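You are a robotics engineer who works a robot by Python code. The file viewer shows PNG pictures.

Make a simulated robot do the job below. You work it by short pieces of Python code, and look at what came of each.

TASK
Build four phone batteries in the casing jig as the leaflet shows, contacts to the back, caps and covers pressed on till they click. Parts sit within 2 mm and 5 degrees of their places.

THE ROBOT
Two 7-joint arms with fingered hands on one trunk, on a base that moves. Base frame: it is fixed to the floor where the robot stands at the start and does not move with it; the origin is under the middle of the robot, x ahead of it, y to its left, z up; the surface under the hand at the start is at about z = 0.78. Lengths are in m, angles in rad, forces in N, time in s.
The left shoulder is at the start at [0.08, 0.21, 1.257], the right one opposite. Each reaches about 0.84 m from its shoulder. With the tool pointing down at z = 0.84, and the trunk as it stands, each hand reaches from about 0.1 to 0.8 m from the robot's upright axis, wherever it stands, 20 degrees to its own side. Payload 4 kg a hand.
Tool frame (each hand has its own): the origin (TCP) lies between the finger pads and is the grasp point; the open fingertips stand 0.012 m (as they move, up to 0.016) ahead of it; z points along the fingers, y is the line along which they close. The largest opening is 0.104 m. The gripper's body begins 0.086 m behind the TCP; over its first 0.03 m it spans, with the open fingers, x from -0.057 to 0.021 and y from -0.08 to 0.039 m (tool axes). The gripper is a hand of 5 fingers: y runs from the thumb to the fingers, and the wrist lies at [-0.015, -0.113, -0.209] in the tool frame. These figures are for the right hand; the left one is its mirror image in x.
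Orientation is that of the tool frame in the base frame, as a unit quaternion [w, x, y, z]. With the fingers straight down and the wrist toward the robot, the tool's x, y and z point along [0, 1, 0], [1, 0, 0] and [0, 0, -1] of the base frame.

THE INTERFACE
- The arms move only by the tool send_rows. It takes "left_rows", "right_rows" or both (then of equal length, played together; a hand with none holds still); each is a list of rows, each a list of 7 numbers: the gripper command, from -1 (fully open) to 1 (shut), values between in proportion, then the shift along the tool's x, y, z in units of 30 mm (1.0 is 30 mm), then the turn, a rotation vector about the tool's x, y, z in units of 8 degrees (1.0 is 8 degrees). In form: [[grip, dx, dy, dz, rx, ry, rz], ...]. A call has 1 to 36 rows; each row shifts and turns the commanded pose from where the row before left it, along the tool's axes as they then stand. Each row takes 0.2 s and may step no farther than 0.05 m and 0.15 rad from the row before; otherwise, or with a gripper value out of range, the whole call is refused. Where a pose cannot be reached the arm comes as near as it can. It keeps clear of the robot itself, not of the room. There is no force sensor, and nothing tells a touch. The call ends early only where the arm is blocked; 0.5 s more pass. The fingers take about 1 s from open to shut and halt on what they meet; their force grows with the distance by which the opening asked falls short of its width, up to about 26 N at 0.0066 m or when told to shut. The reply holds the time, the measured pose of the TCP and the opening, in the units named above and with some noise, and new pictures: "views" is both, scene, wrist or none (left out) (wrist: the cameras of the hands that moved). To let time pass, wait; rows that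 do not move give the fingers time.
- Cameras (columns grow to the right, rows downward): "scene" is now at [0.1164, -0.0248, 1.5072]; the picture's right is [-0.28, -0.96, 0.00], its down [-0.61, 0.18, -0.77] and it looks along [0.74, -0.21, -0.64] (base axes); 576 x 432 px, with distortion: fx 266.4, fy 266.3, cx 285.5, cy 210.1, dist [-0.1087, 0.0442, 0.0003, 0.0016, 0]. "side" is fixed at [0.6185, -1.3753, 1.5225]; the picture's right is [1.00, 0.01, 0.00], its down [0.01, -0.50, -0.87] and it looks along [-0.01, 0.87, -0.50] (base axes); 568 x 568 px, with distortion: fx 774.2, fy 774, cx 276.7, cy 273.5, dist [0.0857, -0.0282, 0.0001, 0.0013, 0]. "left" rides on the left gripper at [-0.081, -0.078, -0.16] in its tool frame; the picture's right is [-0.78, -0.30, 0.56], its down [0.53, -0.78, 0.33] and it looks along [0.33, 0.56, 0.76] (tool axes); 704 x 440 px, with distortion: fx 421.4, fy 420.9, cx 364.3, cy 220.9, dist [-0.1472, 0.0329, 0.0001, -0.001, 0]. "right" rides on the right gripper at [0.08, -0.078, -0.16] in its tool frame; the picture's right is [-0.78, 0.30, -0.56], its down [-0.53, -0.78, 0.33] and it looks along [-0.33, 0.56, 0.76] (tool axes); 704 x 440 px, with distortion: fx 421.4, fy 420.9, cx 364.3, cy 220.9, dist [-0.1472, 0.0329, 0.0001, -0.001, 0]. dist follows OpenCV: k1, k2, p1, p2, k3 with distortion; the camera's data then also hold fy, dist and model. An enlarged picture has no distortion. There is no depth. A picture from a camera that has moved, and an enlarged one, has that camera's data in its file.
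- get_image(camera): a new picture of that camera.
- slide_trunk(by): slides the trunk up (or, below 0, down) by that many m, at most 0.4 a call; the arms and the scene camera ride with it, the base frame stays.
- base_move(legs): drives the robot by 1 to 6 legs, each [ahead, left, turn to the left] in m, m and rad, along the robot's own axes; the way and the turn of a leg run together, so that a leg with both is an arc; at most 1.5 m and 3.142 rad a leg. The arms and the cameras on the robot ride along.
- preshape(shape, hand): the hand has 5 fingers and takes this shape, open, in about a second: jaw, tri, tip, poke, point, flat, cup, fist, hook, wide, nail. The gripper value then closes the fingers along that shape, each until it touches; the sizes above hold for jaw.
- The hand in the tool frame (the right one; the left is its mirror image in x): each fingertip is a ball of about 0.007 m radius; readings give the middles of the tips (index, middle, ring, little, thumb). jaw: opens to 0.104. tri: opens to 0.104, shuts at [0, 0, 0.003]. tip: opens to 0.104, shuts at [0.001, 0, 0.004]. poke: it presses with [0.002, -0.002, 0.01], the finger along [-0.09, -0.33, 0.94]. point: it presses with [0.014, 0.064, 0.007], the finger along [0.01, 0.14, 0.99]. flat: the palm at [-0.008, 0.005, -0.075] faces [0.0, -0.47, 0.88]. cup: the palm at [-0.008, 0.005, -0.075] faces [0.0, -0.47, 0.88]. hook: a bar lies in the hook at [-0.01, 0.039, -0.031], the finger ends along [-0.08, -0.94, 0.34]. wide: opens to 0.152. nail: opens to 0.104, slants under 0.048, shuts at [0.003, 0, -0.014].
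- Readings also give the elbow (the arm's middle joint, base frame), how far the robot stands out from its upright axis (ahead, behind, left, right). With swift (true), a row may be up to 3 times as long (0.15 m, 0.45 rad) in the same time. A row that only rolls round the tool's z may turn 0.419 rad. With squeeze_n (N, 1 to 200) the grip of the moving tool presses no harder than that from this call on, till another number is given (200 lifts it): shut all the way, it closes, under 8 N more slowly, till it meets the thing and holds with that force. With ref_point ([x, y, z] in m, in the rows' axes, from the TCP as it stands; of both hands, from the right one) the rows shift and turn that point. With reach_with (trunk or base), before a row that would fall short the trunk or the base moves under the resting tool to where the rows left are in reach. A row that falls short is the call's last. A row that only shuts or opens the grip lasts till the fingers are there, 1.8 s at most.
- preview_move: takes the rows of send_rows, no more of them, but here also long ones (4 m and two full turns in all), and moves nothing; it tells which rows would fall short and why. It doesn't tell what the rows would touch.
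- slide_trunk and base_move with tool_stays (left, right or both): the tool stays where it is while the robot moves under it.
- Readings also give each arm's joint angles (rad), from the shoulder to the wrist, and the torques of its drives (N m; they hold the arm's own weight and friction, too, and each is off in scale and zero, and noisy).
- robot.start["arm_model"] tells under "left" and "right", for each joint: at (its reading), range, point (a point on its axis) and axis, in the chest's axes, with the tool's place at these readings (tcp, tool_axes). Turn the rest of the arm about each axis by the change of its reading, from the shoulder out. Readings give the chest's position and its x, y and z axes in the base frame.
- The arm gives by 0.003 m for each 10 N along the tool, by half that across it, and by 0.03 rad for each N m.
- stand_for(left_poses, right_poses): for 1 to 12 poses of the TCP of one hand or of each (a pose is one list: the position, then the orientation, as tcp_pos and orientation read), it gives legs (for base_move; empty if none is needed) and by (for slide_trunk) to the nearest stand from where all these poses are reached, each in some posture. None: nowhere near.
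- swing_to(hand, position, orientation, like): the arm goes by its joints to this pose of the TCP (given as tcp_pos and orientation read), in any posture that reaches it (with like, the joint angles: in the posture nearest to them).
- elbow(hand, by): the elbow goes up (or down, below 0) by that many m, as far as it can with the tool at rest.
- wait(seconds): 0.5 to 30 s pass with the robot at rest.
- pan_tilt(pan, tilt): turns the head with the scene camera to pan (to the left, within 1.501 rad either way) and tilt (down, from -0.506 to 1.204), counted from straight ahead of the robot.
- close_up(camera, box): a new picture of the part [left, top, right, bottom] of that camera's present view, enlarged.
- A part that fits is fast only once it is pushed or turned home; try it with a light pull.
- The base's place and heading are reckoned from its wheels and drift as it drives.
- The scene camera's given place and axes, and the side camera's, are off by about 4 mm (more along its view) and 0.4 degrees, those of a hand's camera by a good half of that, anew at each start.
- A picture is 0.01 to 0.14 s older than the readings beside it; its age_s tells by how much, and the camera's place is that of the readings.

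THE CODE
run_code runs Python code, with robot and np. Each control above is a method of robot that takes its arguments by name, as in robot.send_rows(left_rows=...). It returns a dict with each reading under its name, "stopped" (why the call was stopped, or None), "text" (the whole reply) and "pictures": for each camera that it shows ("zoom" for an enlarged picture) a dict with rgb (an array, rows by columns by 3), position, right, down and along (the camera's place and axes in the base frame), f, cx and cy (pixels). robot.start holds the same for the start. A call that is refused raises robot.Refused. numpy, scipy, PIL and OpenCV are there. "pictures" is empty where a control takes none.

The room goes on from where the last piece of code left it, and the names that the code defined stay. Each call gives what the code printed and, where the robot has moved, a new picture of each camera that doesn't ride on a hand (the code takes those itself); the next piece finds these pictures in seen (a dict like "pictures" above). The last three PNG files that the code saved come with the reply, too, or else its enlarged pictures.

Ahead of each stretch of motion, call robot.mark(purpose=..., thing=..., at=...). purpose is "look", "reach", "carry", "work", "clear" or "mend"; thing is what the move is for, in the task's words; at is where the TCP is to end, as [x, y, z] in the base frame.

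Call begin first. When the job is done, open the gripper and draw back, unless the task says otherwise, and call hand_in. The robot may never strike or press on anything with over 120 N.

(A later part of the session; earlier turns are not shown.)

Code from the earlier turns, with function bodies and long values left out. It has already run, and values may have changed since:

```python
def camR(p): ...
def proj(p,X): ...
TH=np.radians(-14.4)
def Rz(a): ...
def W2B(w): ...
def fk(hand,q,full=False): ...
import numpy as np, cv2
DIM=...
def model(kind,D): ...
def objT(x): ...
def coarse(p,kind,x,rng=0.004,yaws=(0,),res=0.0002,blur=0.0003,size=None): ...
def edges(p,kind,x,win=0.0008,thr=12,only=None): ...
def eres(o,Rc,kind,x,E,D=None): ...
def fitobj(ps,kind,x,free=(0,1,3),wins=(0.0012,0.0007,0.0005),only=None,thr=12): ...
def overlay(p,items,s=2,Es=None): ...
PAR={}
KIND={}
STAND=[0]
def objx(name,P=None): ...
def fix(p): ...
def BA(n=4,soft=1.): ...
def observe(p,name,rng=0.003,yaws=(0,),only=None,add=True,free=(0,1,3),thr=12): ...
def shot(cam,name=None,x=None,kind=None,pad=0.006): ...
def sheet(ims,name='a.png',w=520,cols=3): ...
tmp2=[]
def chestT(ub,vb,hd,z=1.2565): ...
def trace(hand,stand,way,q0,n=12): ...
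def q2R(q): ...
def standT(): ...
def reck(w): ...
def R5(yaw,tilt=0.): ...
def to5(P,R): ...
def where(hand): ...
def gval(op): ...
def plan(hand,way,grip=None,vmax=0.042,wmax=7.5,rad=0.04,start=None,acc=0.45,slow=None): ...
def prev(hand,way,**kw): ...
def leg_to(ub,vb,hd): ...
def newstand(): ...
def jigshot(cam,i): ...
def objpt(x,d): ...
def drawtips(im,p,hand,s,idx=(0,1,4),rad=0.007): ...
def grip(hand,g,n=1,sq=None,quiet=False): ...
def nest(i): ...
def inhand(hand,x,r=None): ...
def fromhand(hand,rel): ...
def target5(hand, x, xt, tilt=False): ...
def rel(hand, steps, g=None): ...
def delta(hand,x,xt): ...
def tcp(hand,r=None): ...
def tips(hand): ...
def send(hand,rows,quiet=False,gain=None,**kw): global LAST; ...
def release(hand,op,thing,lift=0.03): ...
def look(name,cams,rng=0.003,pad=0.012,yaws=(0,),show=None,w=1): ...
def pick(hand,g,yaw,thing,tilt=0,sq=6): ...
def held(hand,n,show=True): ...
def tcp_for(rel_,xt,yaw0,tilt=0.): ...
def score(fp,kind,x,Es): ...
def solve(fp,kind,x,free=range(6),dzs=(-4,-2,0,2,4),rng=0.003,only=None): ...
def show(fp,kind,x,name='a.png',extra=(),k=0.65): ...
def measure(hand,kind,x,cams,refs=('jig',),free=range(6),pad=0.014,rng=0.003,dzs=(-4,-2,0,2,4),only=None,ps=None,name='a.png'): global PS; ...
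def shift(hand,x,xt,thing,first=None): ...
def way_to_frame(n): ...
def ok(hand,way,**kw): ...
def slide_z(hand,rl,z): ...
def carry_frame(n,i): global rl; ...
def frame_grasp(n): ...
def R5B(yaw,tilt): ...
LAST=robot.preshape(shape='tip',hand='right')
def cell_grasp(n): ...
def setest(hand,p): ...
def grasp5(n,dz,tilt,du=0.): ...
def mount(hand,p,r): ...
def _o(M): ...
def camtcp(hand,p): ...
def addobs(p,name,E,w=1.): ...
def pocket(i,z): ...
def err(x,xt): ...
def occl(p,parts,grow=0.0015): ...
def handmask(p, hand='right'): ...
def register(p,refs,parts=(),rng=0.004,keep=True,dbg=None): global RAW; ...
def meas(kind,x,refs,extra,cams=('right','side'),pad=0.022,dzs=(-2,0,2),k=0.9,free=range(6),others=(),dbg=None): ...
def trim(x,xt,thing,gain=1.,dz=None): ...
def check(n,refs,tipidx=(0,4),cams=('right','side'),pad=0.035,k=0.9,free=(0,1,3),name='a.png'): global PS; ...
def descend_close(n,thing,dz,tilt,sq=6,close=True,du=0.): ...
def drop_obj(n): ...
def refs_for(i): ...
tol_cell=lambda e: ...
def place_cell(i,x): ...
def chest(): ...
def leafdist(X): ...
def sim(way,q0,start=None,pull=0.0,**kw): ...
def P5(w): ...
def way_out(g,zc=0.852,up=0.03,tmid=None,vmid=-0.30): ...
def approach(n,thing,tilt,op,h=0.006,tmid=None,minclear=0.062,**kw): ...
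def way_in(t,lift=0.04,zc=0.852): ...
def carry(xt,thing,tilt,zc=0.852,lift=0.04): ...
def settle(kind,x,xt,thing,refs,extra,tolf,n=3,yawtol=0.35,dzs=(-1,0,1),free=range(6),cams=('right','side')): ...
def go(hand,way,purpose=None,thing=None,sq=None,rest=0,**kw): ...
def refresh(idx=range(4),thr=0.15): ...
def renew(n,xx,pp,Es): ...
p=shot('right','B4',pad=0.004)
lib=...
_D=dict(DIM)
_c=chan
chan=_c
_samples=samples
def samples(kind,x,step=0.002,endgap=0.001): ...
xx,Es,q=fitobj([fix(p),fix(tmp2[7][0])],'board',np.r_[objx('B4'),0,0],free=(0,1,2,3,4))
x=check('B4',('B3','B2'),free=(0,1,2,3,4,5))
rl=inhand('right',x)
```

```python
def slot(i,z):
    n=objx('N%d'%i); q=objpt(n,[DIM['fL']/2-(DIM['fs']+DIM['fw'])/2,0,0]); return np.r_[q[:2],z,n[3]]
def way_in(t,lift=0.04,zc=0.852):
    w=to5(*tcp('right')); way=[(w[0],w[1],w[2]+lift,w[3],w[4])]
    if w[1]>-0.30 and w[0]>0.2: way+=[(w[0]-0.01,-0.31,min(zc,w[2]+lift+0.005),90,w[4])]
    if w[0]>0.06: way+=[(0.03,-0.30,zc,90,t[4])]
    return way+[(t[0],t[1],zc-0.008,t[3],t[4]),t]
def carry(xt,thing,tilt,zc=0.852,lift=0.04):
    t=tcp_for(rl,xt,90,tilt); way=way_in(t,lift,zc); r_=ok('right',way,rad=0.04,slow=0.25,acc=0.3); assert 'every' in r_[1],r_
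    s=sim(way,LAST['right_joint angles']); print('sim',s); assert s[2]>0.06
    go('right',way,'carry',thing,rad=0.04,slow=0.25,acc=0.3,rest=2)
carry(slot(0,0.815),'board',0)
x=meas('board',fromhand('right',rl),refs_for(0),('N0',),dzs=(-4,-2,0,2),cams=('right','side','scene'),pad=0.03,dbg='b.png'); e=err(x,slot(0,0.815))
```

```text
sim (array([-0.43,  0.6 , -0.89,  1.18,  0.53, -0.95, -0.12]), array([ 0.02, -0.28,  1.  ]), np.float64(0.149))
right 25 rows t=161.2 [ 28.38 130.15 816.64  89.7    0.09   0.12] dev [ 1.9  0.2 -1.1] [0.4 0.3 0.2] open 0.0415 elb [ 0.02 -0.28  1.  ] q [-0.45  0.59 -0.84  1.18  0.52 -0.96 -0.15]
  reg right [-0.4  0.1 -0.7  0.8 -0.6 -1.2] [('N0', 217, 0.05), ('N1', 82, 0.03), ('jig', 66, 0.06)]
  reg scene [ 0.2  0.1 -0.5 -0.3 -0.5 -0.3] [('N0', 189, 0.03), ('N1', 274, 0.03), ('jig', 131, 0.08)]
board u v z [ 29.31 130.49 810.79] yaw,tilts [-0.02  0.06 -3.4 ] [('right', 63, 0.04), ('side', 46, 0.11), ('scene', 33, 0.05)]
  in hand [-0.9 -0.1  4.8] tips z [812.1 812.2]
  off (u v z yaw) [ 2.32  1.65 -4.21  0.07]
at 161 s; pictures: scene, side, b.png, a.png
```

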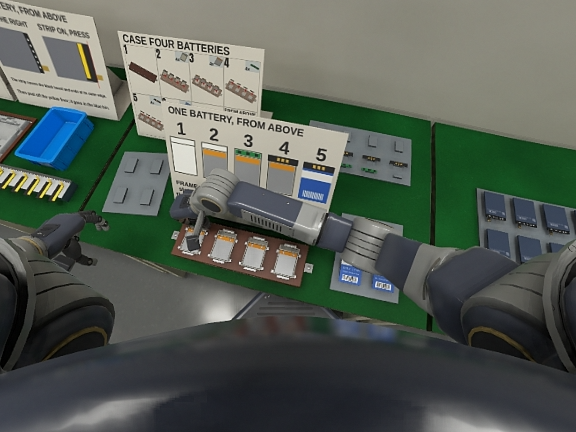

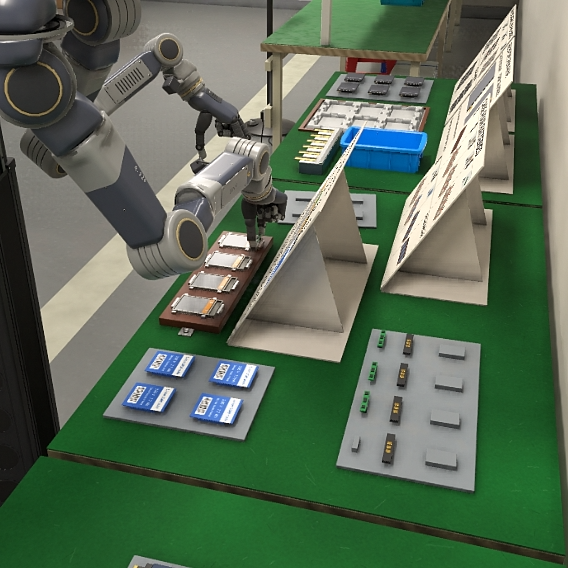

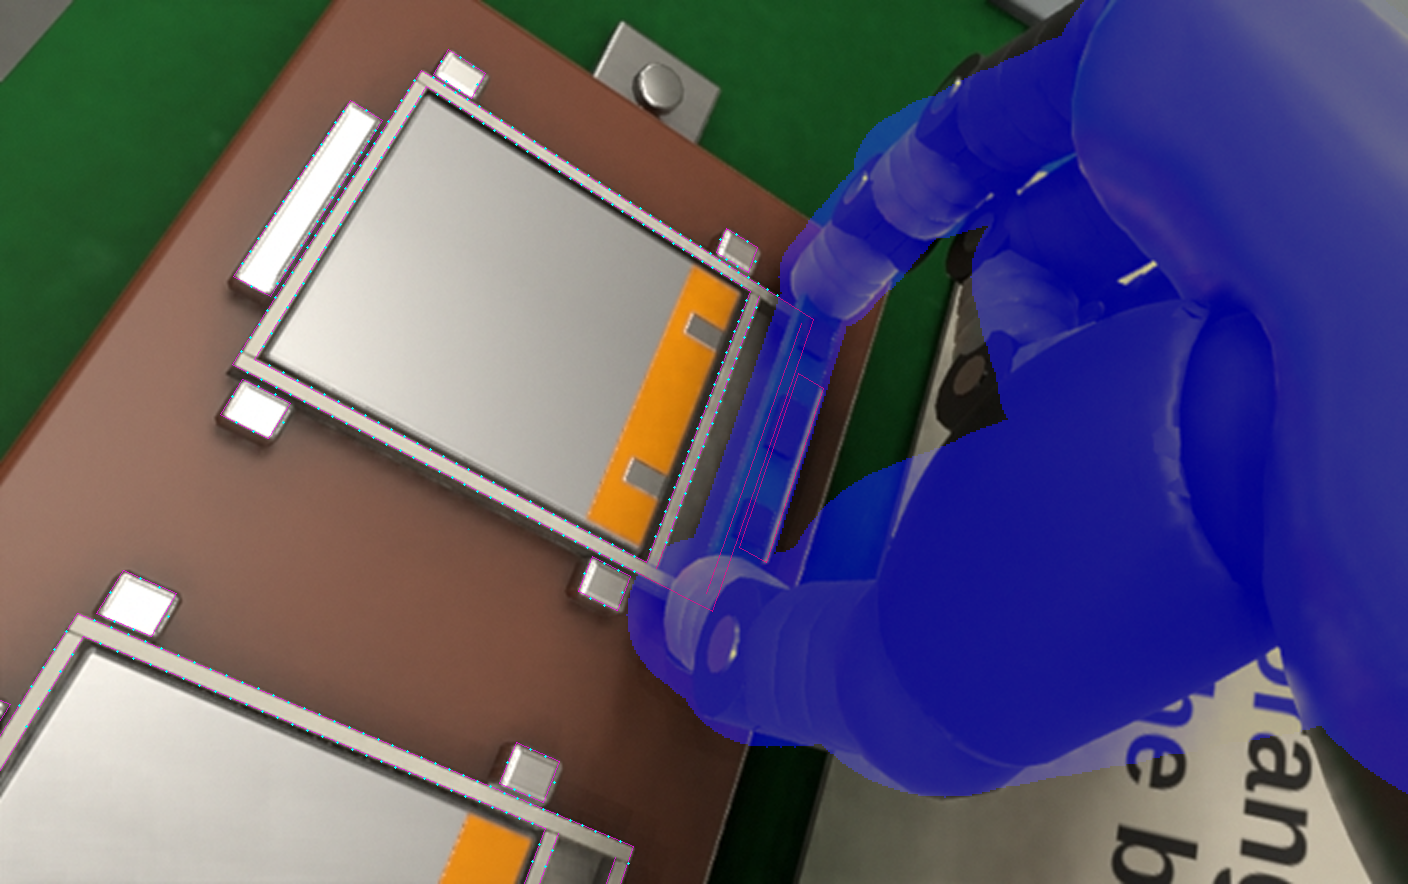

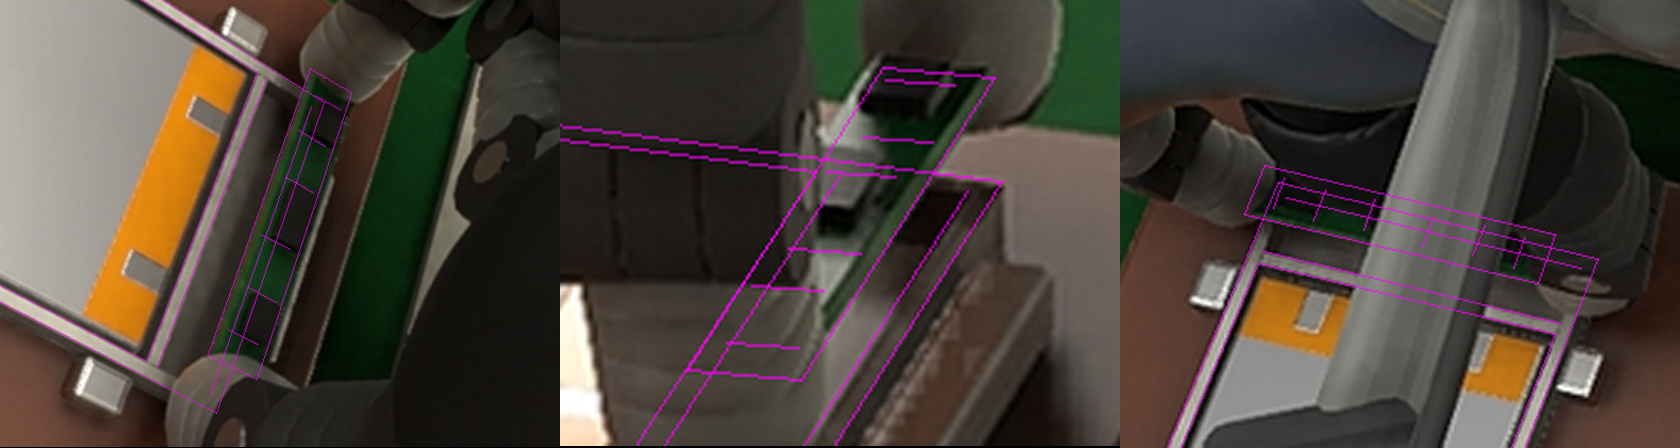

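```python
xp=fromhand('right',rl); print(xp[:3]*1000,np.degrees(xp[3:]))
def bright(p,g=0.6):
    q=dict(p); q['rgb']=(255*(p['rgb']/255.)**g).astype(np.uint8); return q
pr=shot('right',x=xp,kind='board',pad=0.004); psd=shot('side',x=xp,kind='board',pad=0.004); psc=shot('scene',x=xp,kind='board',pad=0.004)
overlay(bright(fix(pr)),[('board',xp)],2).save('a.png')
ims=[]
for p in (psd,psc):
    q=bright(fix(p)); c=proj(q,W2B(xp[:3]))[0]*6
    for it in ([],[('board',xp)]): ims.append(overlay(q,it,6).crop((c[0]-400,c[1]-300,c[0]+400,c[1]+300)))
sheet(ims,'b.png',w=700,cols=2)
```

```text
[ 28.3517 129.4071 813.1927] [-0.1131 -0.7474 -4.4397]
at 161 s; pictures: a.png, b.png
```

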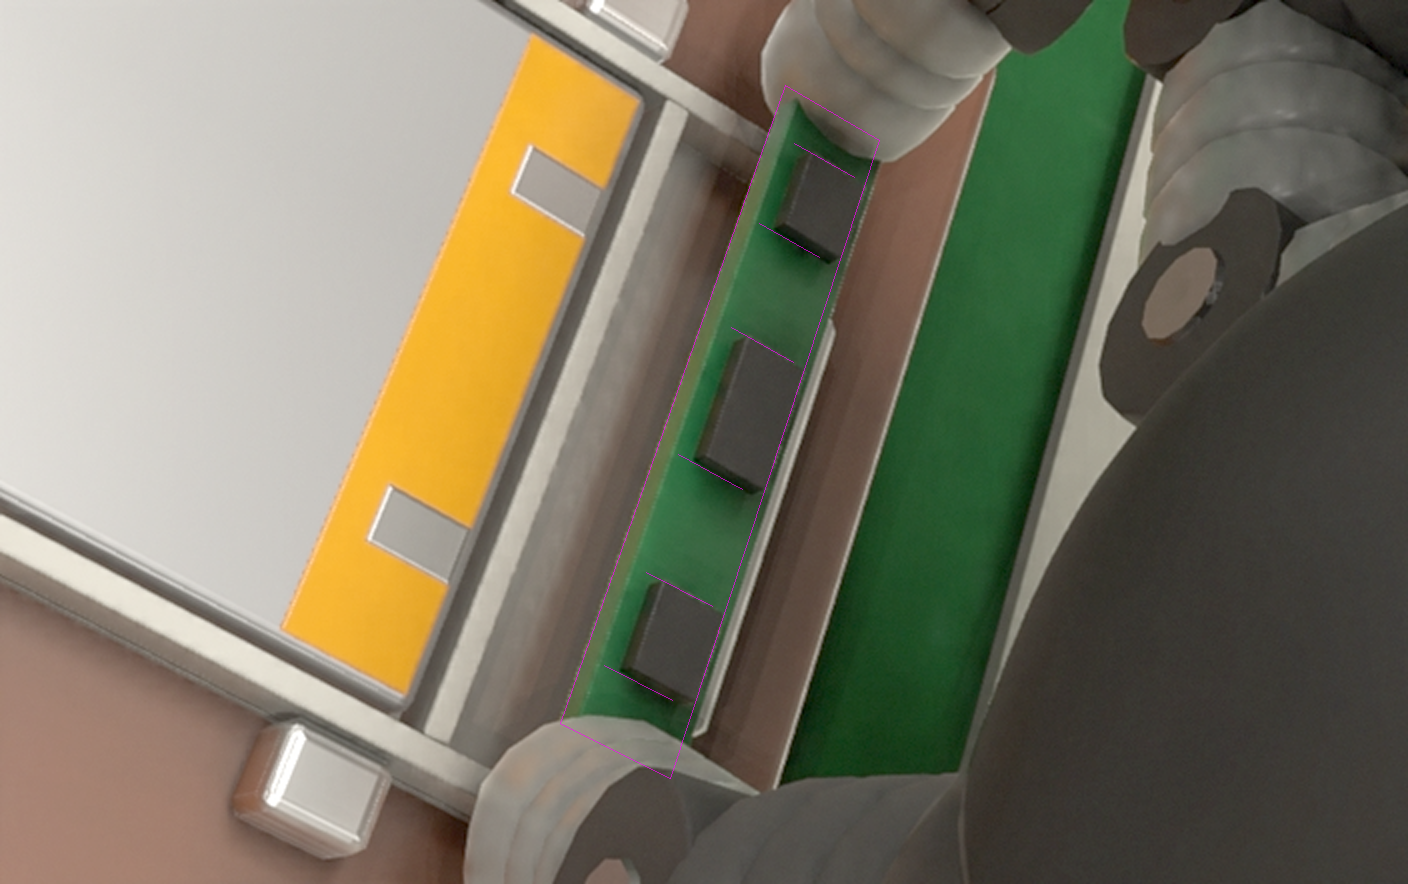

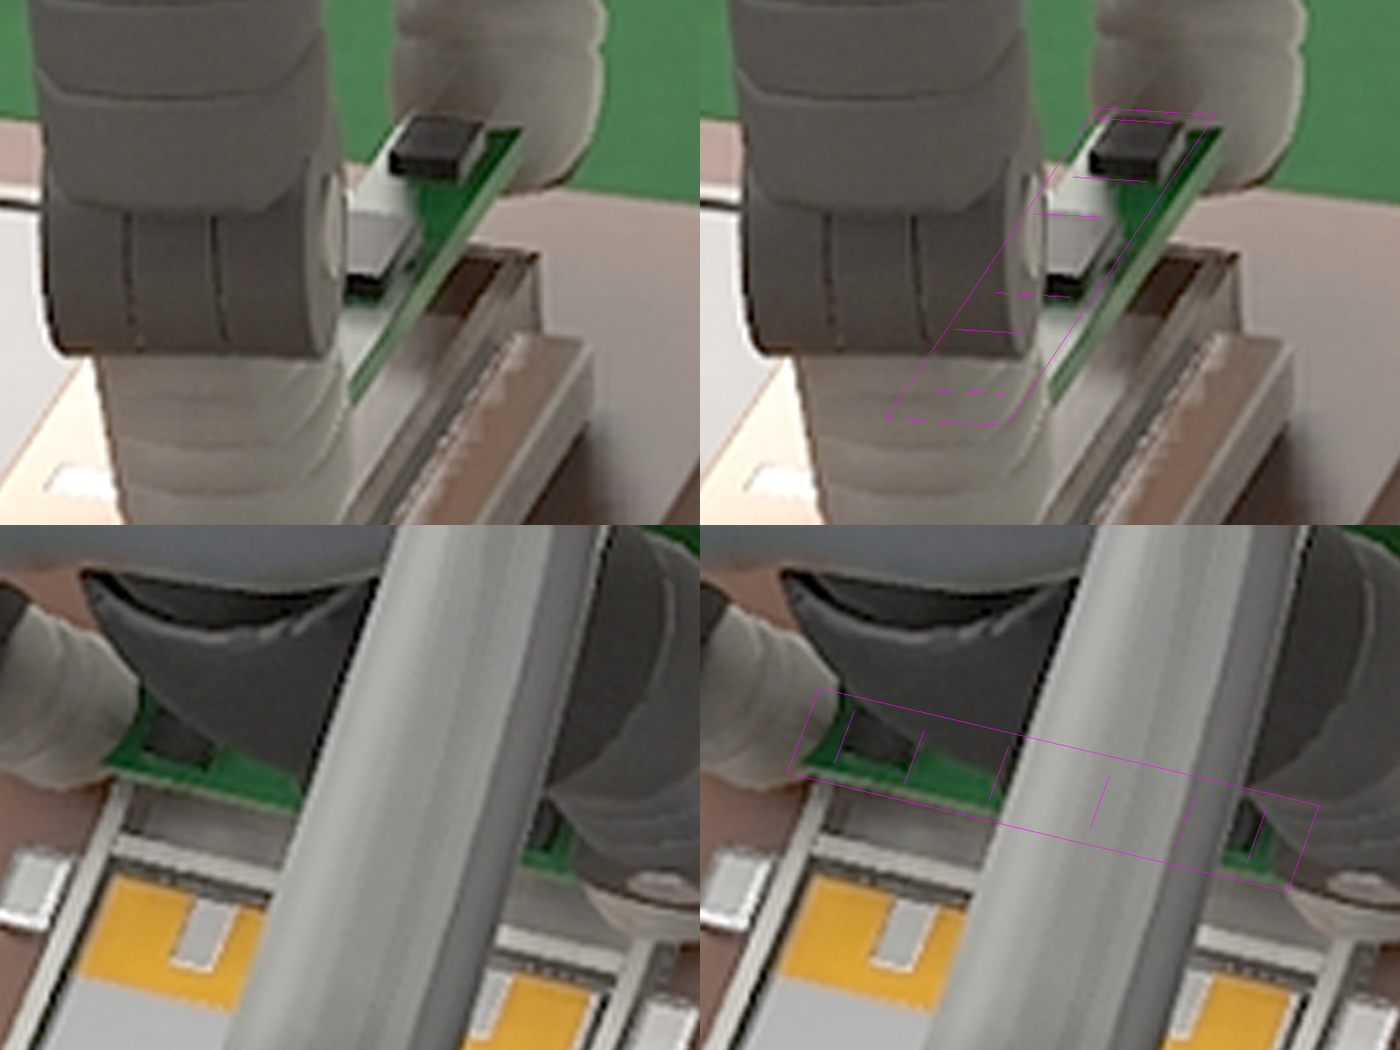

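```python
lib=lib.replace("""    if kind=='cap':""","""    if kind=='board':
        bl,bw=D['bL']/2,D['bW']/2; CH=((.016,.003),(0,.0045),(-.016,.003))
        e+=rect(-bl,bl,-bw+.002,bw-.002,'green',z=-0.002,which='f')
        for c,h in CH: e+=rect(-.0025,.0025,c-h,c+h,'green',-1,which='f')
        e+=rect(-bl,bl,-bw,bw,'green',z=-0.002,which='b')+rect(-bl,bl,-bw,bw,'any',which='bf')
        for c,h in CH: e+=rect(-.0025,.0025,c-h,c+h,'any',z=0.0014,which='lr')+rect(-.0025,.0025,c-h,c+h,'any',which='r')
    if kind=='cap':""")
def reload():
    global chan,samples,edges
    _D=dict(DIM); g=globals(); keep={k:g[k] for k in('chan',)}; exec(lib,g); DIM.update(_D); g.update(keep)
    import types
    g['_samples']=g['samples']
    def samples_(kind,x,step=0.002,endgap=0.001):
        S=_samples(kind,x,0.001,0.0006) if kind=='board' else _samples(kind,x,step,endgap)
        use=USE.get((kind,CURCAM[0])); return S if use is None else [s for s in S if s[0] in use]
    g['samples']=samples_
CURCAM=[None]; USE={('board','right'):{2,4,5,6,7,8,9,10,11,12,13},('board','scene'):{4,5,6,7,8,9,10,11,12,13},('board','side'):{3,14,15,16,17,18,19,20,21,22}}
reload()
_chan1=chan
def chan(rgb,ch):
    if ch=='green':
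        f=rgb.astype(np.float32); return 220*(f[...,1]-0.5*(f[...,0]+f[...,2]))/(f[...,1]+15)
    return _chan1(rgb,ch)
_edges=edges; _coarse=coarse; _register=register
def edges(p,*a,**k): CURCAM[0]=p.get('cam'); return _edges(p,*a,**k)
def coarse(p,*a,**k): CURCAM[0]=p.get('cam'); return _coarse(p,*a,**k)
def register(p,*a,**k): CURCAM[0]=p.get('cam'); return _register(p,*a,**k)
xp[4:]=0
for pp in ([pr],[pr,psd],[pr,psc],[pr,psd,psc]):
    fp=[fix(p) for p in pp]; xx,Es=solve(fp,'board',xp,(0,1,2,3,4),(-1,0,1),0.001)
    print(xx[:3]*1000,np.degrees(xx[3:]).round(2),[(len(E),np.median(np.abs(eres(p['position'],camR(p),'board',xx,E))).round(2)) for p,E in zip(fp,Es)],inhand('right',xx)[1]*1000)
ims=[]
for p,E in zip(fp,Es):
    s=2 if p['cam']=='right' else 6; q=bright(p); c=proj(q,W2B(xx[:3]))[0]*s; ims.append(overlay(q,[('board',xx)],s,E).crop((c[0]-400,c[1]-400,c[0]+400,c[1]+400)))
sheet(ims,w=600)
```

```text
Traceback (most recent call last):
  File "code87", line 8, in samples
    return _samples(kind,x,0.001,0.0006) if kind=='board' else _samples(kind,x,step,endgap)
           ~~~~~~~~^^^^^^^^^^^^^^^^^^^^^
  File "code87", line 8, in samples
    return _samples(kind,x,0.001,0.0006) if kind=='board' else _samples(kind,x,step,endgap)
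           ~~~~~~~~^^^^^^^^^^^^^^^^^^^^^
  File "code87", line 8, in samples
    return _samples(kind,x,0.001,0.0006) if kind=='board' else _samples(kind,x,step,endgap)
           ~~~~~~~~^^^^^^^^^^^^^^^^^^^^^
RecursionError: maximum recursion depth exceeded
at 161 s; pictures: none, as the robot has not moved
```

```python
print(lib.count("bl,bw=D['bL']"))
_D=dict(DIM); exec(lib); DIM.update(_D)
def chan(rgb,ch):
    f=rgb.astype(np.float32); R,G,B=f[...,0],f[...,1],f[...,2]
    if ch in('lum','any'): return 90*np.log((R+G+B)/3+12)
    if ch=='blue': return 90*np.log(B+12)
    if ch=='green': return 220*(G-0.5*(R+B))/(G+15)
    if ch=='orange': return R-B
    if ch=='cblue': return 1.5*B-R
def samples(kind,x,step=0.002,endgap=0.001):
    if kind=='board': step,endgap=0.001,0.0006
    use=USE.get((kind,CURCAM[0])); S=[]
    for i,(a,b,ch,pol) in enumerate(model(kind,DIM)):
        if use is not None and i not in use: continue
        a=np.array(a);b=np.array(b);L=np.linalg.norm(b-a); d=(b-a)/L; n=np.array([-d[1],d[0],0])
        k=max(1,int((L-2*endgap)/step))
        for s in (np.arange(k)+.5)/k: S.append((i,a+d*(endgap+s*(L-2*endgap)),d,n,ch,pol,(L-2*endgap)/k))
    return S
print(len(model('board',DIM)),edges.__code__.co_varnames[:3],_edges.__code__.co_varnames[:3],register.__code__.co_varnames[:3])
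xp[4:]=0
for pp in ([pr],[pr,psd],[pr,psc],[pr,psd,psc]):
    fp=[fix(p) for p in pp]; xx,Es=solve(fp,'board',xp,(0,1,2,3,4),(-1,0,1),0.001)
    print(xx[:3]*1000,np.degrees(xx[3:]).round(2),[(len(E),np.median(np.abs(eres(p['position'],camR(p),'board',xx,E))).round(2)) for p,E in zip(fp,Es)],inhand('right',xx)[1]*1000)
ims=[]
for p,E in zip(fp,Es):
    s=2 if p['cam']=='right' else 6; q=bright(p); c=proj(q,W2B(xx[:3]))[0]*s; ims.append(overlay(q,[('board',xx)],s,E).crop((c[0]-400,c[1]-400,c[0]+400,c[1]+400)))
sheet(ims,w=600)
```

```text
1
26 ('p', 'a', 'k') ('p', 'kind', 'x') ('p', 'a', 'k')
[ 20.9415 121.5927 830.3463] [ -4.74 -10.53   0.  ] [(73, np.float64(0.04))] [  7.4982  -9.0961 -14.6661]
[ 29.1402 129.6383 813.0962] [-0.18 -0.92  0.  ] [(74, np.float64(0.06)), (123, np.float64(0.14))] [-0.7137 -0.9478  2.5295]
[ 30.8109 131.2373 809.5597] [-0.29 -0.84  0.  ] [(75, np.float64(0.12)), (37, np.float64(0.06))] [-2.3873  0.6721  6.055 ]
[ 29.2262 129.5522 813.2382] [-0.44 -0.55  0.  ] [(74, np.float64(0.13)), (124, np.float64(0.11)), (38, np.float64(0.35))] [-0.7996 -1.034   2.3876]
at 161 s; pictures: a.png
```

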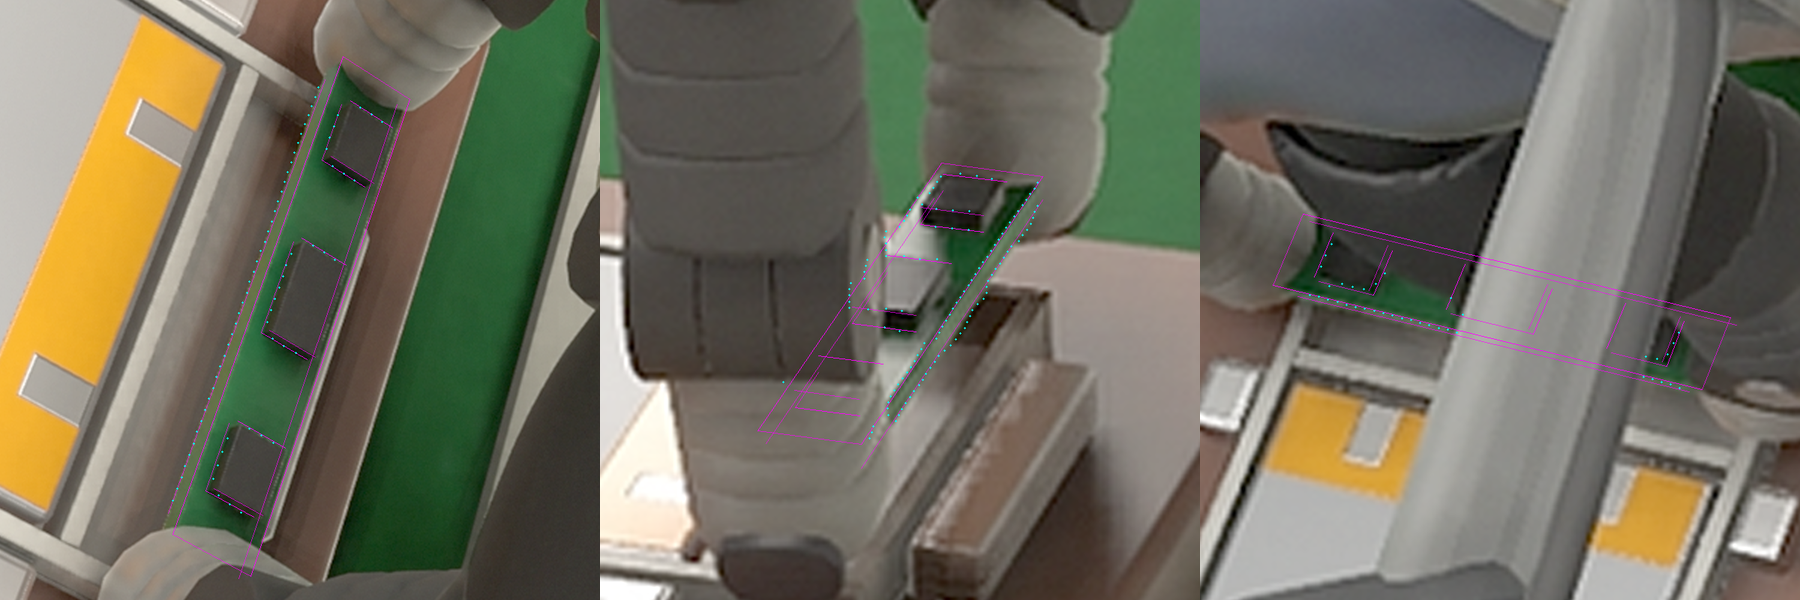

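```python
USE[('board','right')]={1,4,5,6,7,8,9,10,11,12,13}; USE[('board','side')]={2,14,15,17,18,19,20,21,22}
fp=[fix(p) for p in (pr,psd)]; xx,Es=solve(fp,'board',xp,(0,1,2,3,4),(-1,0,1),0.001)
print(xx[:3]*1000,np.degrees(xx[3:]).round(2),inhand('right',xx)[1]*1000)
for p,E in zip(fp,Es):
    r_=eres(p['position'],camR(p),'board',xx,E); print([(int(i),int((E[:,0]==i).sum()),round(float(np.median(r_[E[:,0]==i])),2)) for i in np.unique(E[:,0])])
def meas(kind,x,refs,extra,cams=('right','side'),pad=0.03,dzs=(-2,0,2),k=0.9,free=range(6),others=(),dbg=None):
    global PS
    x=np.r_[x,np.zeros(6-len(x))]; ps=[shot(c,x=x,kind=kind,pad=pad) for c in cams]
    for p in ps:
        if p['cam']!='side': register(p,refs,[(kind,x)]+list(others),dbg=dbg if p['cam']=='right' else None)
    setest('right',ps[0]); rng=0.003
    if kind in('board','cap'):
        ps[0]=shot('right',x=x,kind=kind,pad=0.008)
        if HELD[0]: x=fromhand('right',rl); rng=0.0012
        if kind=='board': x[5]=0; free=(0,1,2,3,4)
    x=measure('right',kind,x,cams,ps=ps,dzs=dzs,free=free,rng=rng)
    fp=[fix(p) for p in PS]; ims=[]
    for p in fp:
        s=2 if p['cam']=='right' else 4
        im=overlay(bright(p,0.7),[(kind,x)]+[(KIND[n],objx(n)) for n in extra],s); R,t=objT(x); c=proj(p,np.array([m[0] for m in model(kind,DIM)])@R.T+t)*s
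        m=(c.max(0)+c.min(0))/2; h=max(np.ptp(c[:,0]),np.ptp(c[:,1]))*k; ims.append(im.crop((m[0]-h,m[1]-h*.8,m[0]+h,m[1]+h*.8)))
    sheet(ims,'a.png',w=560)
    print('  in hand',(inhand('right',x)[1]*1000).round(1),'tips z',(tips('right')[[0,4],2]*1000).round(1))
    return x
HELD=[True]; x=xx; rl=inhand('right',x)
tol_board=lambda e: abs(e[0])+abs(e[3])*0.41<0.4 and abs(e[1])<0.4 and e[2]<0.9
xt=slot(0,x[2]-(tips('right')[[0,4],2].min()-0.8087)); print(xt)
x,good=settle('board',x,xt,'board',refs_for(0),('N0',),tol_board,yawtol=0.3); print(good)
```

```text
[ 29.1179 129.6505 813.055 ] [-0.2 -0.7  0. ] [-0.6915 -0.9357  2.5707]
[(1, 44, 0.05), (4, 3, 0.01), (5, 3, 0.01), (6, 3, 0.06), (7, 3, 0.02), (8, 3, 0.11), (9, 3, -0.07), (10, 41, -0.0), (11, 4, 0.25), (12, 7, 0.35), (13, 4, 0.35)]
[(14, 38, -0.07), (15, 45, 0.04), (17, 2, -0.27), (18, 3, 0.23), (19, 3, 0.12), (20, 2, -0.2), (21, 3, 0.23), (22, 2, 0.04)]
[ 0.027   0.1288  0.8096 -0.0015]
  reg right [ 0.2 -0.5 -0.3  1.4 -0.3 -0.7] [('N0', 209, 0.06), ('N1', 81, 0.04), ('jig', 74, 0.09)]
board u v z [ 26.4  129.19 809.24] yaw,tilts [-0.26 -0.65  0.  ] [('right', 118, 0.08), ('side', 100, 0.13)]
  in hand [-0.7 -0.9  2.6] tips z [808.3 808.5]
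  off (u v z yaw) [-0.59  0.35 -0.39 -0.17]
  reg right [ 0.3  0.1 -0.3  0.2 -0.3 -0.4] [('N0', 213, 0.06), ('N1', 85, 0.04), ('jig', 78, 0.09)]
board u v z [ 26.4  128.24 809.92] yaw,tilts [ 0.06 -0.55  0.  ] [('right', 118, 0.09), ('side', 101, 0.12)]
  in hand [-0.9 -0.9  2.6] tips z [809.  809.8]
  off (u v z yaw) [-0.59 -0.6   0.29  0.15]
  reg right [-0.2 -0.2 -0.8  1.1 -0.7 -0.8] [('N0', 210, 0.06), ('N1', 84, 0.04), ('jig', 78, 0.09)]
board u v z [ 27.52 128.83 809.35] yaw,tilts [ 1.32 -0.72  0.  ] [('right', 118, 0.07), ('side', 100, 0.15)]
  in hand [-1.3 -0.9  2.6] tips z [808.4 809.2]
  off (u v z yaw) [ 0.53 -0.01 -0.28  1.41]
False
at 163 s; pictures: scene, side, a.png
```

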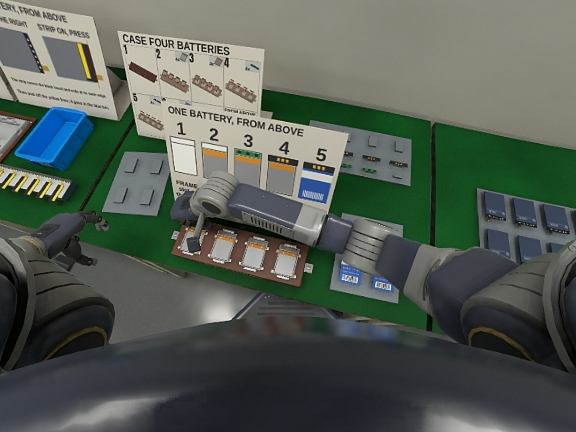

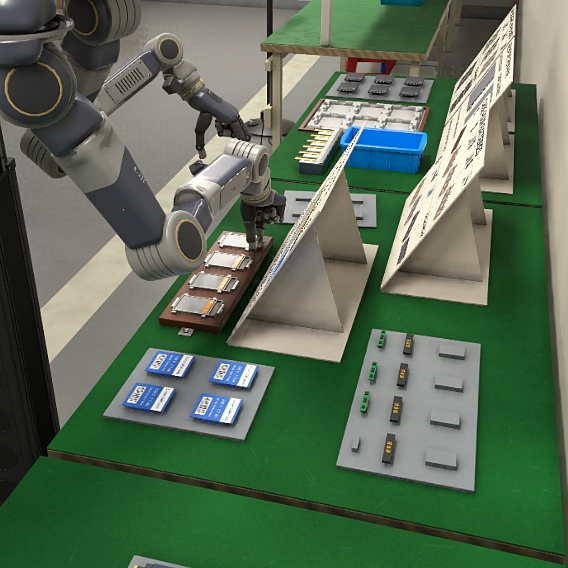

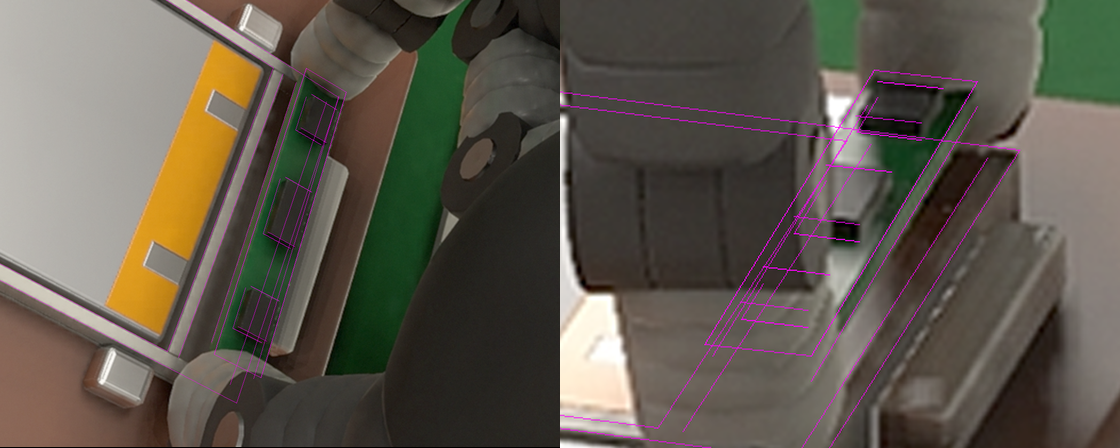

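```python
print(where('right'),to5(*camtcp('right',PS[0])),LAST['right_joint angles'],LAST['right_joint torques'])
Rc=Rz(LAST['robot x, y, heading'][2]+PAR[('S',STAND[0],2)]); RW=Rz(TH).T@Rc
def Jw(q):
    p,r,pts,axs=fk('right',q,True); return np.vstack([RW@np.cross(axs,p-pts).T*1000,np.degrees(RW@axs.T)])
def dq_of(q,c):
    J=Jw(q); S=np.diag([1e-3]*3+[np.radians(1)*0.3]*3); return np.linalg.pinv(S@J)@(S@np.array([c[0],c[1],c[2],0,0,c[3]]))
seqs=[([-0.58,0.52,-0.99,1.29,-0.03,-1.02,0.18],[((2.09,0.51,-1.75,0.36),None),((0.11,-0.12,0.03,-0.87),(0.91,-0.45,-0.03,-0.04,0.03,-0.57)),((-0.68,0.29,-0.3,0),(-1.17,0.37,-0.41,-0.21,-0.05,-0.44))]),
([-0.22,0.2,-1.11,1.62,-0.14,-1.06,-0.05],[((0,0,-5,0),None),((-1.33,-0.89,-4.5,0),(-1.07,-1.18,-4.26,0.01,-0.11,0.08))]),
([0.42,-0.61,-1.,1.87,-0.17,-0.86,-1.07],[((0,0,-5,0),None),((2.67,-0.78,-3.8,1.31),(3.68,-0.63,-3.05,-0.42,-0.6,2.38)),((-0.86,-0.12,-0.75,-1.06),(-0.25,-0.52,-0.65,0.03,-0.39,-0.71)),((-0.64,0.32,0,0),(-1.06,0.63,0.48,0.22,0.42,-0.67))]),
([0.32,-0.8,-0.61,2.05,0.15,-0.85,-1.49],[((0,0,-5,0),None),((0.39,-0.9,-3.0,0.47),(1.57,-0.94,-2.3,-0.62,-0.38,1.89)),((-0.79,-0.2,-0.73,-0.64),(-0.33,-0.66,-0.66,0.04,-0.12,-0.45)),((-0.54,0.3,0,-0.33),(-0.24,0.72,0.05,-0.13,-0.08,-0.67))]),
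([-0.45,0.59,-0.84,1.18,0.52,-0.96,-0.15],[((0,0,-5,0),None),((-1.83,-0.6,-3.4,0),(-2.72,-0.46,-3.8,0.05,0,-0.06)),((0.44,-0.26,0,0),(0,-0.95,0.68,0.1,0,0.32)),((0.44,0.45,0,0),(1.12,0.59,-0.57,-0.17,0,1.26))])]
A=[];b=[]
for q,ms in seqs:
    s0=None
    for c,a in ms:
        dq=dq_of(q,c); s=np.sign(dq)
        if a is not None:
            e=np.array(a)-[c[0],c[1],c[2],0,0,c[3]]; A.append(Jw(q)*(s-s0)*1e-3); b.append(e); print((dq*1000).round(1),(s-s0)/2,e.round(2))
        s0=s
A=np.vstack(A);b=np.concatenate(b); wt=np.tile([1,1,1,2,2,2],len(b)//6); sol=np.linalg.lstsq(A*wt[:,None],b*wt,rcond=None)[0]
print('b mrad',sol.round(2),'rms before',np.sqrt(np.mean((b*wt)**2)),'after',np.sqrt(np.mean(((A@sol-b)*wt)**2)))
```

```text
[ 26.19 129.74 811.94  89.73   0.27   0.28] [ 0.0262  0.1297  0.8119 89.7529  0.3308] [-0.452, 0.581, -0.84, 1.176, 0.513, -0.953, -0.145] [0.14, 10.37, 2.35, 5.73, 0.1, 0.82, 0.02]
[ -7.5   0.9   3.5  -2.4 -11.   -8.1  19.8] [-1.  0.  1.  0. -1. -1.  1.] [ 0.8  -0.33 -0.06 -0.04  0.03  0.3 ]
[-2.5  0.5 -0.  -1.7 -1.   0.3  2.6] [ 0.  0. -1.  0.  0.  1.  0.] [-0.49  0.08 -0.11 -0.21 -0.05 -0.44]
[  4.3 -11.6  -2.3  -8.2  -9.6  14.3  -0.5] [ 0.  0.  0.  0.  0.  0. -1.] [ 0.26 -0.29  0.24  0.01 -0.11  0.08]
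[-11.5  27.3  13.9  -8.4  41.2  -8.9 -24. ] [ 0.  0.  0.  0.  0. -1.  0.] [ 1.01  0.15  0.75 -0.42 -0.6   1.07]
[  5.8 -15.9  -1.2  -3.1 -22.1  16.1  14.8] [ 1. -1. -1.  0. -1.  1.  1.] [ 0.61 -0.4   0.1   0.03 -0.39  0.35]
[-0.  -1.8 -1.1 -0.5 -2.5  1.3  1.1] [-1.  0.  0.  0.  0.  0.  0.] [-0.42  0.31  0.48  0.22  0.42 -0.67]
[-8.7  9.5 11.7 -8.  16.8 -0.7 -9.9] [ 0.  0.  0.  0.  0. -1.  0.] [ 1.18 -0.04  0.7  -0.62 -0.38  1.42]
[ 3.5 -9.5 -1.2 -2.  -6.8 13.5  4.5] [ 1. -1. -1.  0. -1.  1.  1.] [ 0.46 -0.46  0.07  0.04 -0.12  0.19]
[ 3.1 -5.6 -3.1 -0.4 -6.1  6.6  3.6] [0. 0. 0. 0. 0. 0. 0.] [ 0.3   0.42  0.05 -0.13 -0.08 -0.34]
[-1.5 -6.5 -2.  -3.  -4.5  8.3  1.3] [ 0.  0.  0.  0. -1.  0.  1.] [-0.89  0.14 -0.4   0.05  0.   -0.06]
[ 1.3 -0.3  0.1  0.3  0.7 -0.3 -1.5] [ 1.  0.  1.  1.  1. -1. -1.] [-0.44 -0.69  0.68  0.1   0.    0.32]
[-1.   1.9  0.5 -2.8  1.6  0.9 -0.8] [-1.  1.  0. -1.  0.  1.  0.] [ 0.68  0.14 -0.57 -0.17  0.    1.26]
b mrad [-0.18 -0.35 -0.12  0.28  0.17 -0.08 -0.55] rms before 0.737621929657132 after 0.7263929942601904
at 163 s; pictures: none, as the robot has not moved
```

```python
print(LAST['right_fingertips'][0],LAST['right_fingertips'][4])
rl=inhand('right',x)
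robot.mark(purpose='carry',thing='board',at=reck(to5(*tcp('right'))[:3]+[0,0,0.0012]))
send('right',rel('right',[(-0.0002,0,0.0012)]))
x=meas('board',x,refs_for(0),('N0',),dzs=(-1,0,1)); err(x,xt); print(to5(*camtcp('right',PS[0])),LAST['right_fingertips'][0],LAST['right_fingertips'][4])
```

```text
[-0.0008, 0.0275, 0.0034] [-0.0014, -0.0311, 0.0029]
right 1 rows t=163.8 [ 26.45 129.7  813.25  89.71   0.24   0.3 ] dev [ 1.1 -0.1  0.3] [ 0.1 -0.1  0. ] open 0.0411 elb [ 0.02 -0.28  1.  ] q [-0.45  0.58 -0.84  1.18  0.51 -0.96 -0.14]
  reg right [-1.1 -0.8 -0.1  0.7 -0.6  1. ] [('N0', 190, 0.04), ('N1', 85, 0.03), ('jig', 79, 0.09)]
board u v z [ 26.61 128.61 810.4 ] yaw,tilts [-0.1  -0.48  0.  ] [('right', 118, 0.06), ('side', 100, 0.13)]
  in hand [-0.7 -1.   2.7] tips z [809.6 809.9]
  off (u v z yaw) [-0.38 -0.22  0.77 -0.02]
[ 0.0259  0.1296  0.8131 89.7798  0.292 ] [-0.0008, 0.0275, 0.0034] [0.0, -0.0309, 0.0034]
at 164 s; pictures: scene, side, a.png
```

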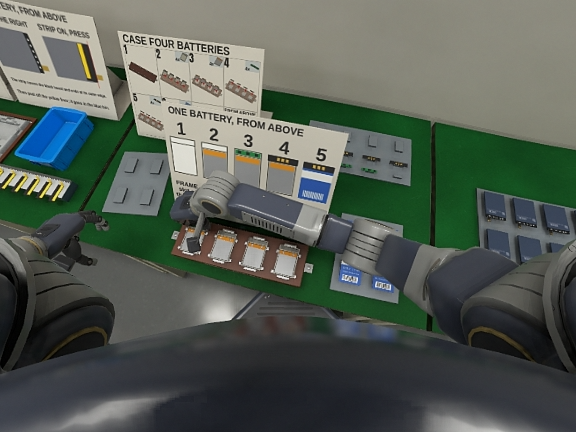

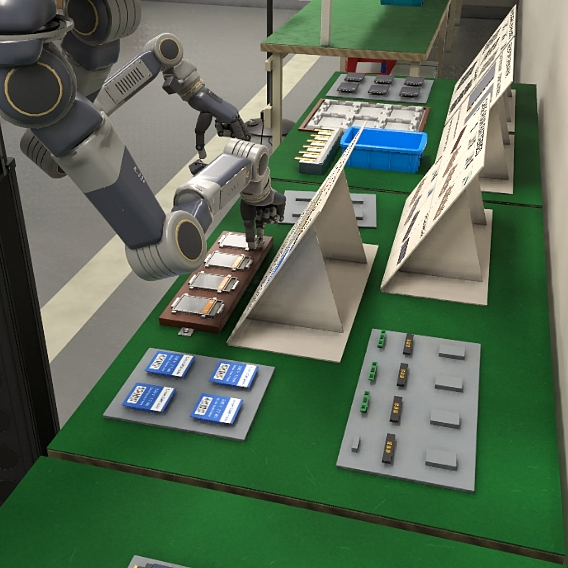

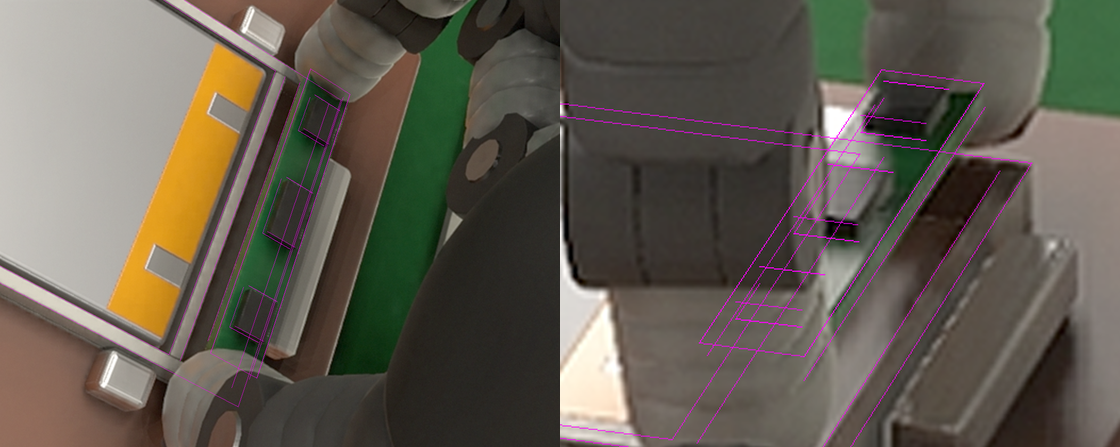

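```python
rl=inhand('right',x)
def settle(kind,x,xt,thing,refs,extra,tolf,n=3,yawtol=0.3,dzs=(-1,0,1),free=range(6),cams=('right','side')):
    global rl
    for it in range(n+1):
        e=np.r_[(x[:3]-xt[:3])*1000,np.degrees(x[3]-xt[3])]
        if tolf(e): return x,True
        if it==n: break
        t=np.array(xt[:4])
        if abs(e[3])<yawtol: t[3]=x[3]
        if abs(e[2])<0.4: t[2]=x[2]
        t[:2]+=e[:2]*0.1*1e-3
        d=delta('right',x,t); robot.mark(purpose='carry',thing=thing,at=reck(target5('right',x,t)[:3]))
        steps=[d] if np.abs(d[:3]).max()<0.002 else [(d[0]*.8,d[1]*.8,d[2]*.5,d[3]),(d[0]*.2,d[1]*.2,d[2]*.5,0)]
        send('right',rel('right',steps),quiet=True); x=np.array(x); x[:4]=t
        x=meas(kind,x,refs,extra,dzs=dzs,free=free,cams=cams); err(x,xt); rl=inhand('right',x)
    return x,False
tol_board=lambda e: abs(e[0])+abs(e[3])*0.41<0.33 and abs(e[1])<0.4 and e[2]<0.9
def place_board(i,x):
    xt=slot(i,x[2]-(tips('right')[[0,4],2].mean()-0.8100))
    x,good=settle('board',x,xt,'board',refs_for(i),('N%d'%i,),tol_board)
    if good:
        release('right',0.054,'board'); HELD[0]=False
        x=meas('board',slot(i,0.7992),refs_for(i),('N%d'%i,),dzs=(0,2,4)); err(x,slot(i,0.7992))
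    return x,good
x,good=place_board(0,x); print(good)
```

```text
reg right [-0.9 -0.8 -0.3  0.6 -0.4  1.1] [('N0', 190, 0.04), ('N1', 86, 0.03), ('jig', 79, 0.09)]
board u v z [ 26.85 128.59 810.67] yaw,tilts [-0.14 -0.5   0.  ] [('right', 118, 0.08), ('side', 99, 0.11)]
  in hand [-0.7 -0.9  2.8] tips z [809.9 810.2]
  off (u v z yaw) [-0.14 -0.25  0.01 -0.05]
right 1 rows t=165.6 [ 26.57 129.59 813.48  89.72   0.24   0.32] dev [1.1 0.1 0. ] [ 0.1 -0.1  0.1] open 0.0547 elb [ 0.02 -0.28  1.  ] q [-0.45  0.58 -0.84  1.18  0.51 -0.96 -0.14]
  reg right [-0.9 -0.9 -0.3  0.2 -0.3  0.9] [('N0', 217, 0.05), ('N1', 87, 0.03), ('jig', 96, 0.07)]
board u v z [ 27.47 129.59 799.03] yaw,tilts [-0.12  0.17  0.  ] [('right', 78, 0.05), ('side', 60, 0.02)]
  in hand [-1.4  0.1 14.5] tips z [809.8 809.8]
  off (u v z yaw) [ 0.48  0.75 -0.17 -0.03]
True
at 166 s; pictures: scene, side, a.png
```

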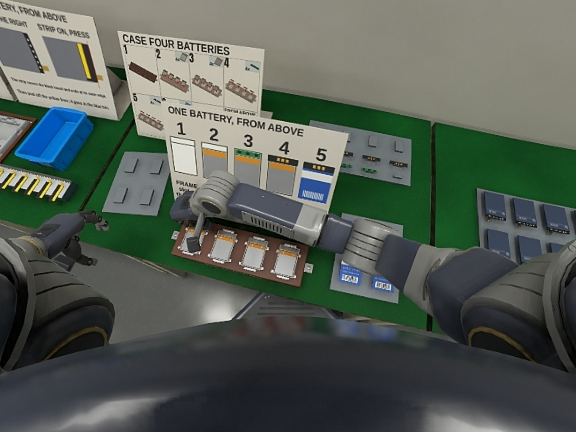

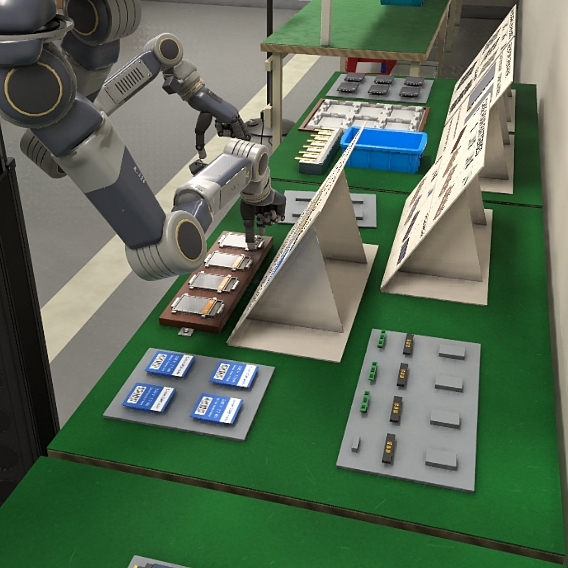

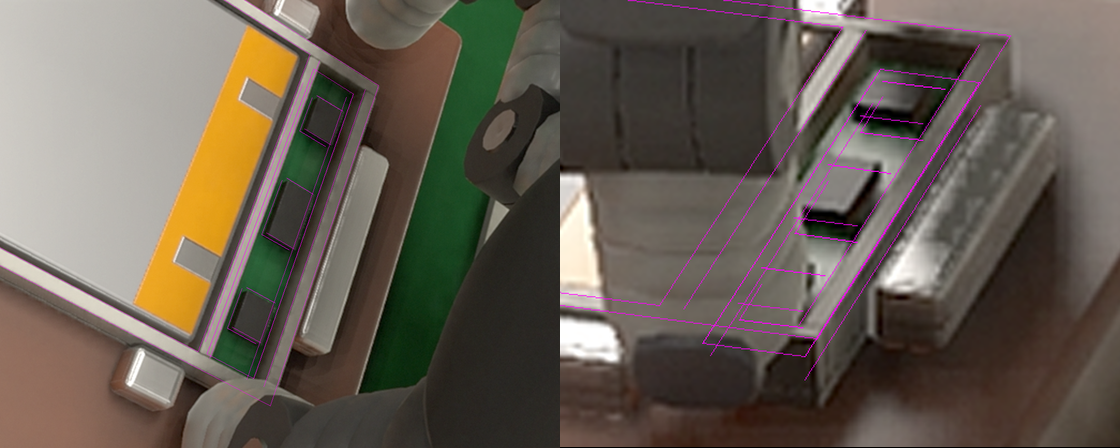

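```python
def approach(n,thing,tilt,op,h=0.006,tmid=None,minclear=0.062,**kw):
    g=grasp5(n,h,tilt); way=way_out(g,tmid=tmid,**kw); r_=ok('right',way,rad=0.04,slow=0.25,acc=0.3); assert 'every' in r_[1],r_
    s=sim(way,LAST['right_joint angles']); print('sim',s); assert s[2]>minclear
    go('right',way,'reach',thing,grip=gval(op),rad=0.04,slow=0.25,acc=0.3,rest=2)
def way_out(g,zc=0.852,up=0.03,tmid=None,vmid=-0.30,zl=None):
    w=to5(*tcp('right')); tm=g[4] if tmid is None else tmid; way=[(w[0]-(0.005 if w[0]>0.01 else 0),w[1],w[2]+up,w[3],w[4])]
    if g[0]>0.06: way+=[(0.03,vmid,zc,90,tm)]
    zl=zl or zc-0.012
    if g[1]>-0.30 and g[0]>0.2: way+=[(g[0]-0.005,-0.31,zl+0.005,90,(g[4]+tm)/2)]
    return way+[(g[0],g[1],zl,g[3],g[4]),g]
approach('B3','board',0,0.058,h=0.006)
x=check('B3',('B3','B2','B1'))
```

```text
sim (array([ 0.39,  0.62, -0.1 ,  0.93,  0.7 , -1.61, -1.65]), array([ 0.04, -0.39,  1.  ]), np.float64(0.153))
right 24 rows t=171.0 [ 322.96 -298.55  806.95   90.91   -0.03   -0.04] dev [1.2 2.7 0.8] [-0.1 -0.1 -0. ] open 0.0595 elb [ 0.04 -0.38  1.  ] q [ 0.35  0.61 -0.02  0.95  0.66 -1.62 -1.66]
  reg right [-0.1  0.1 -0.4  0.5  0.  -0.2] [('B3', 118, 0.09), ('B2', 84, 0.08)]
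B3 moved [ 0.  -0.4  0. ] [0.73 0.   0.  ] [119, 16]
  tips in part frame [[1.7, 38.5, 5.2], [1.8, -34.4, 6.0]] [ 323.41 -299.52  805.82   90.88   -0.05   -0.09]
at 171 s; pictures: scene, side, a.png
```

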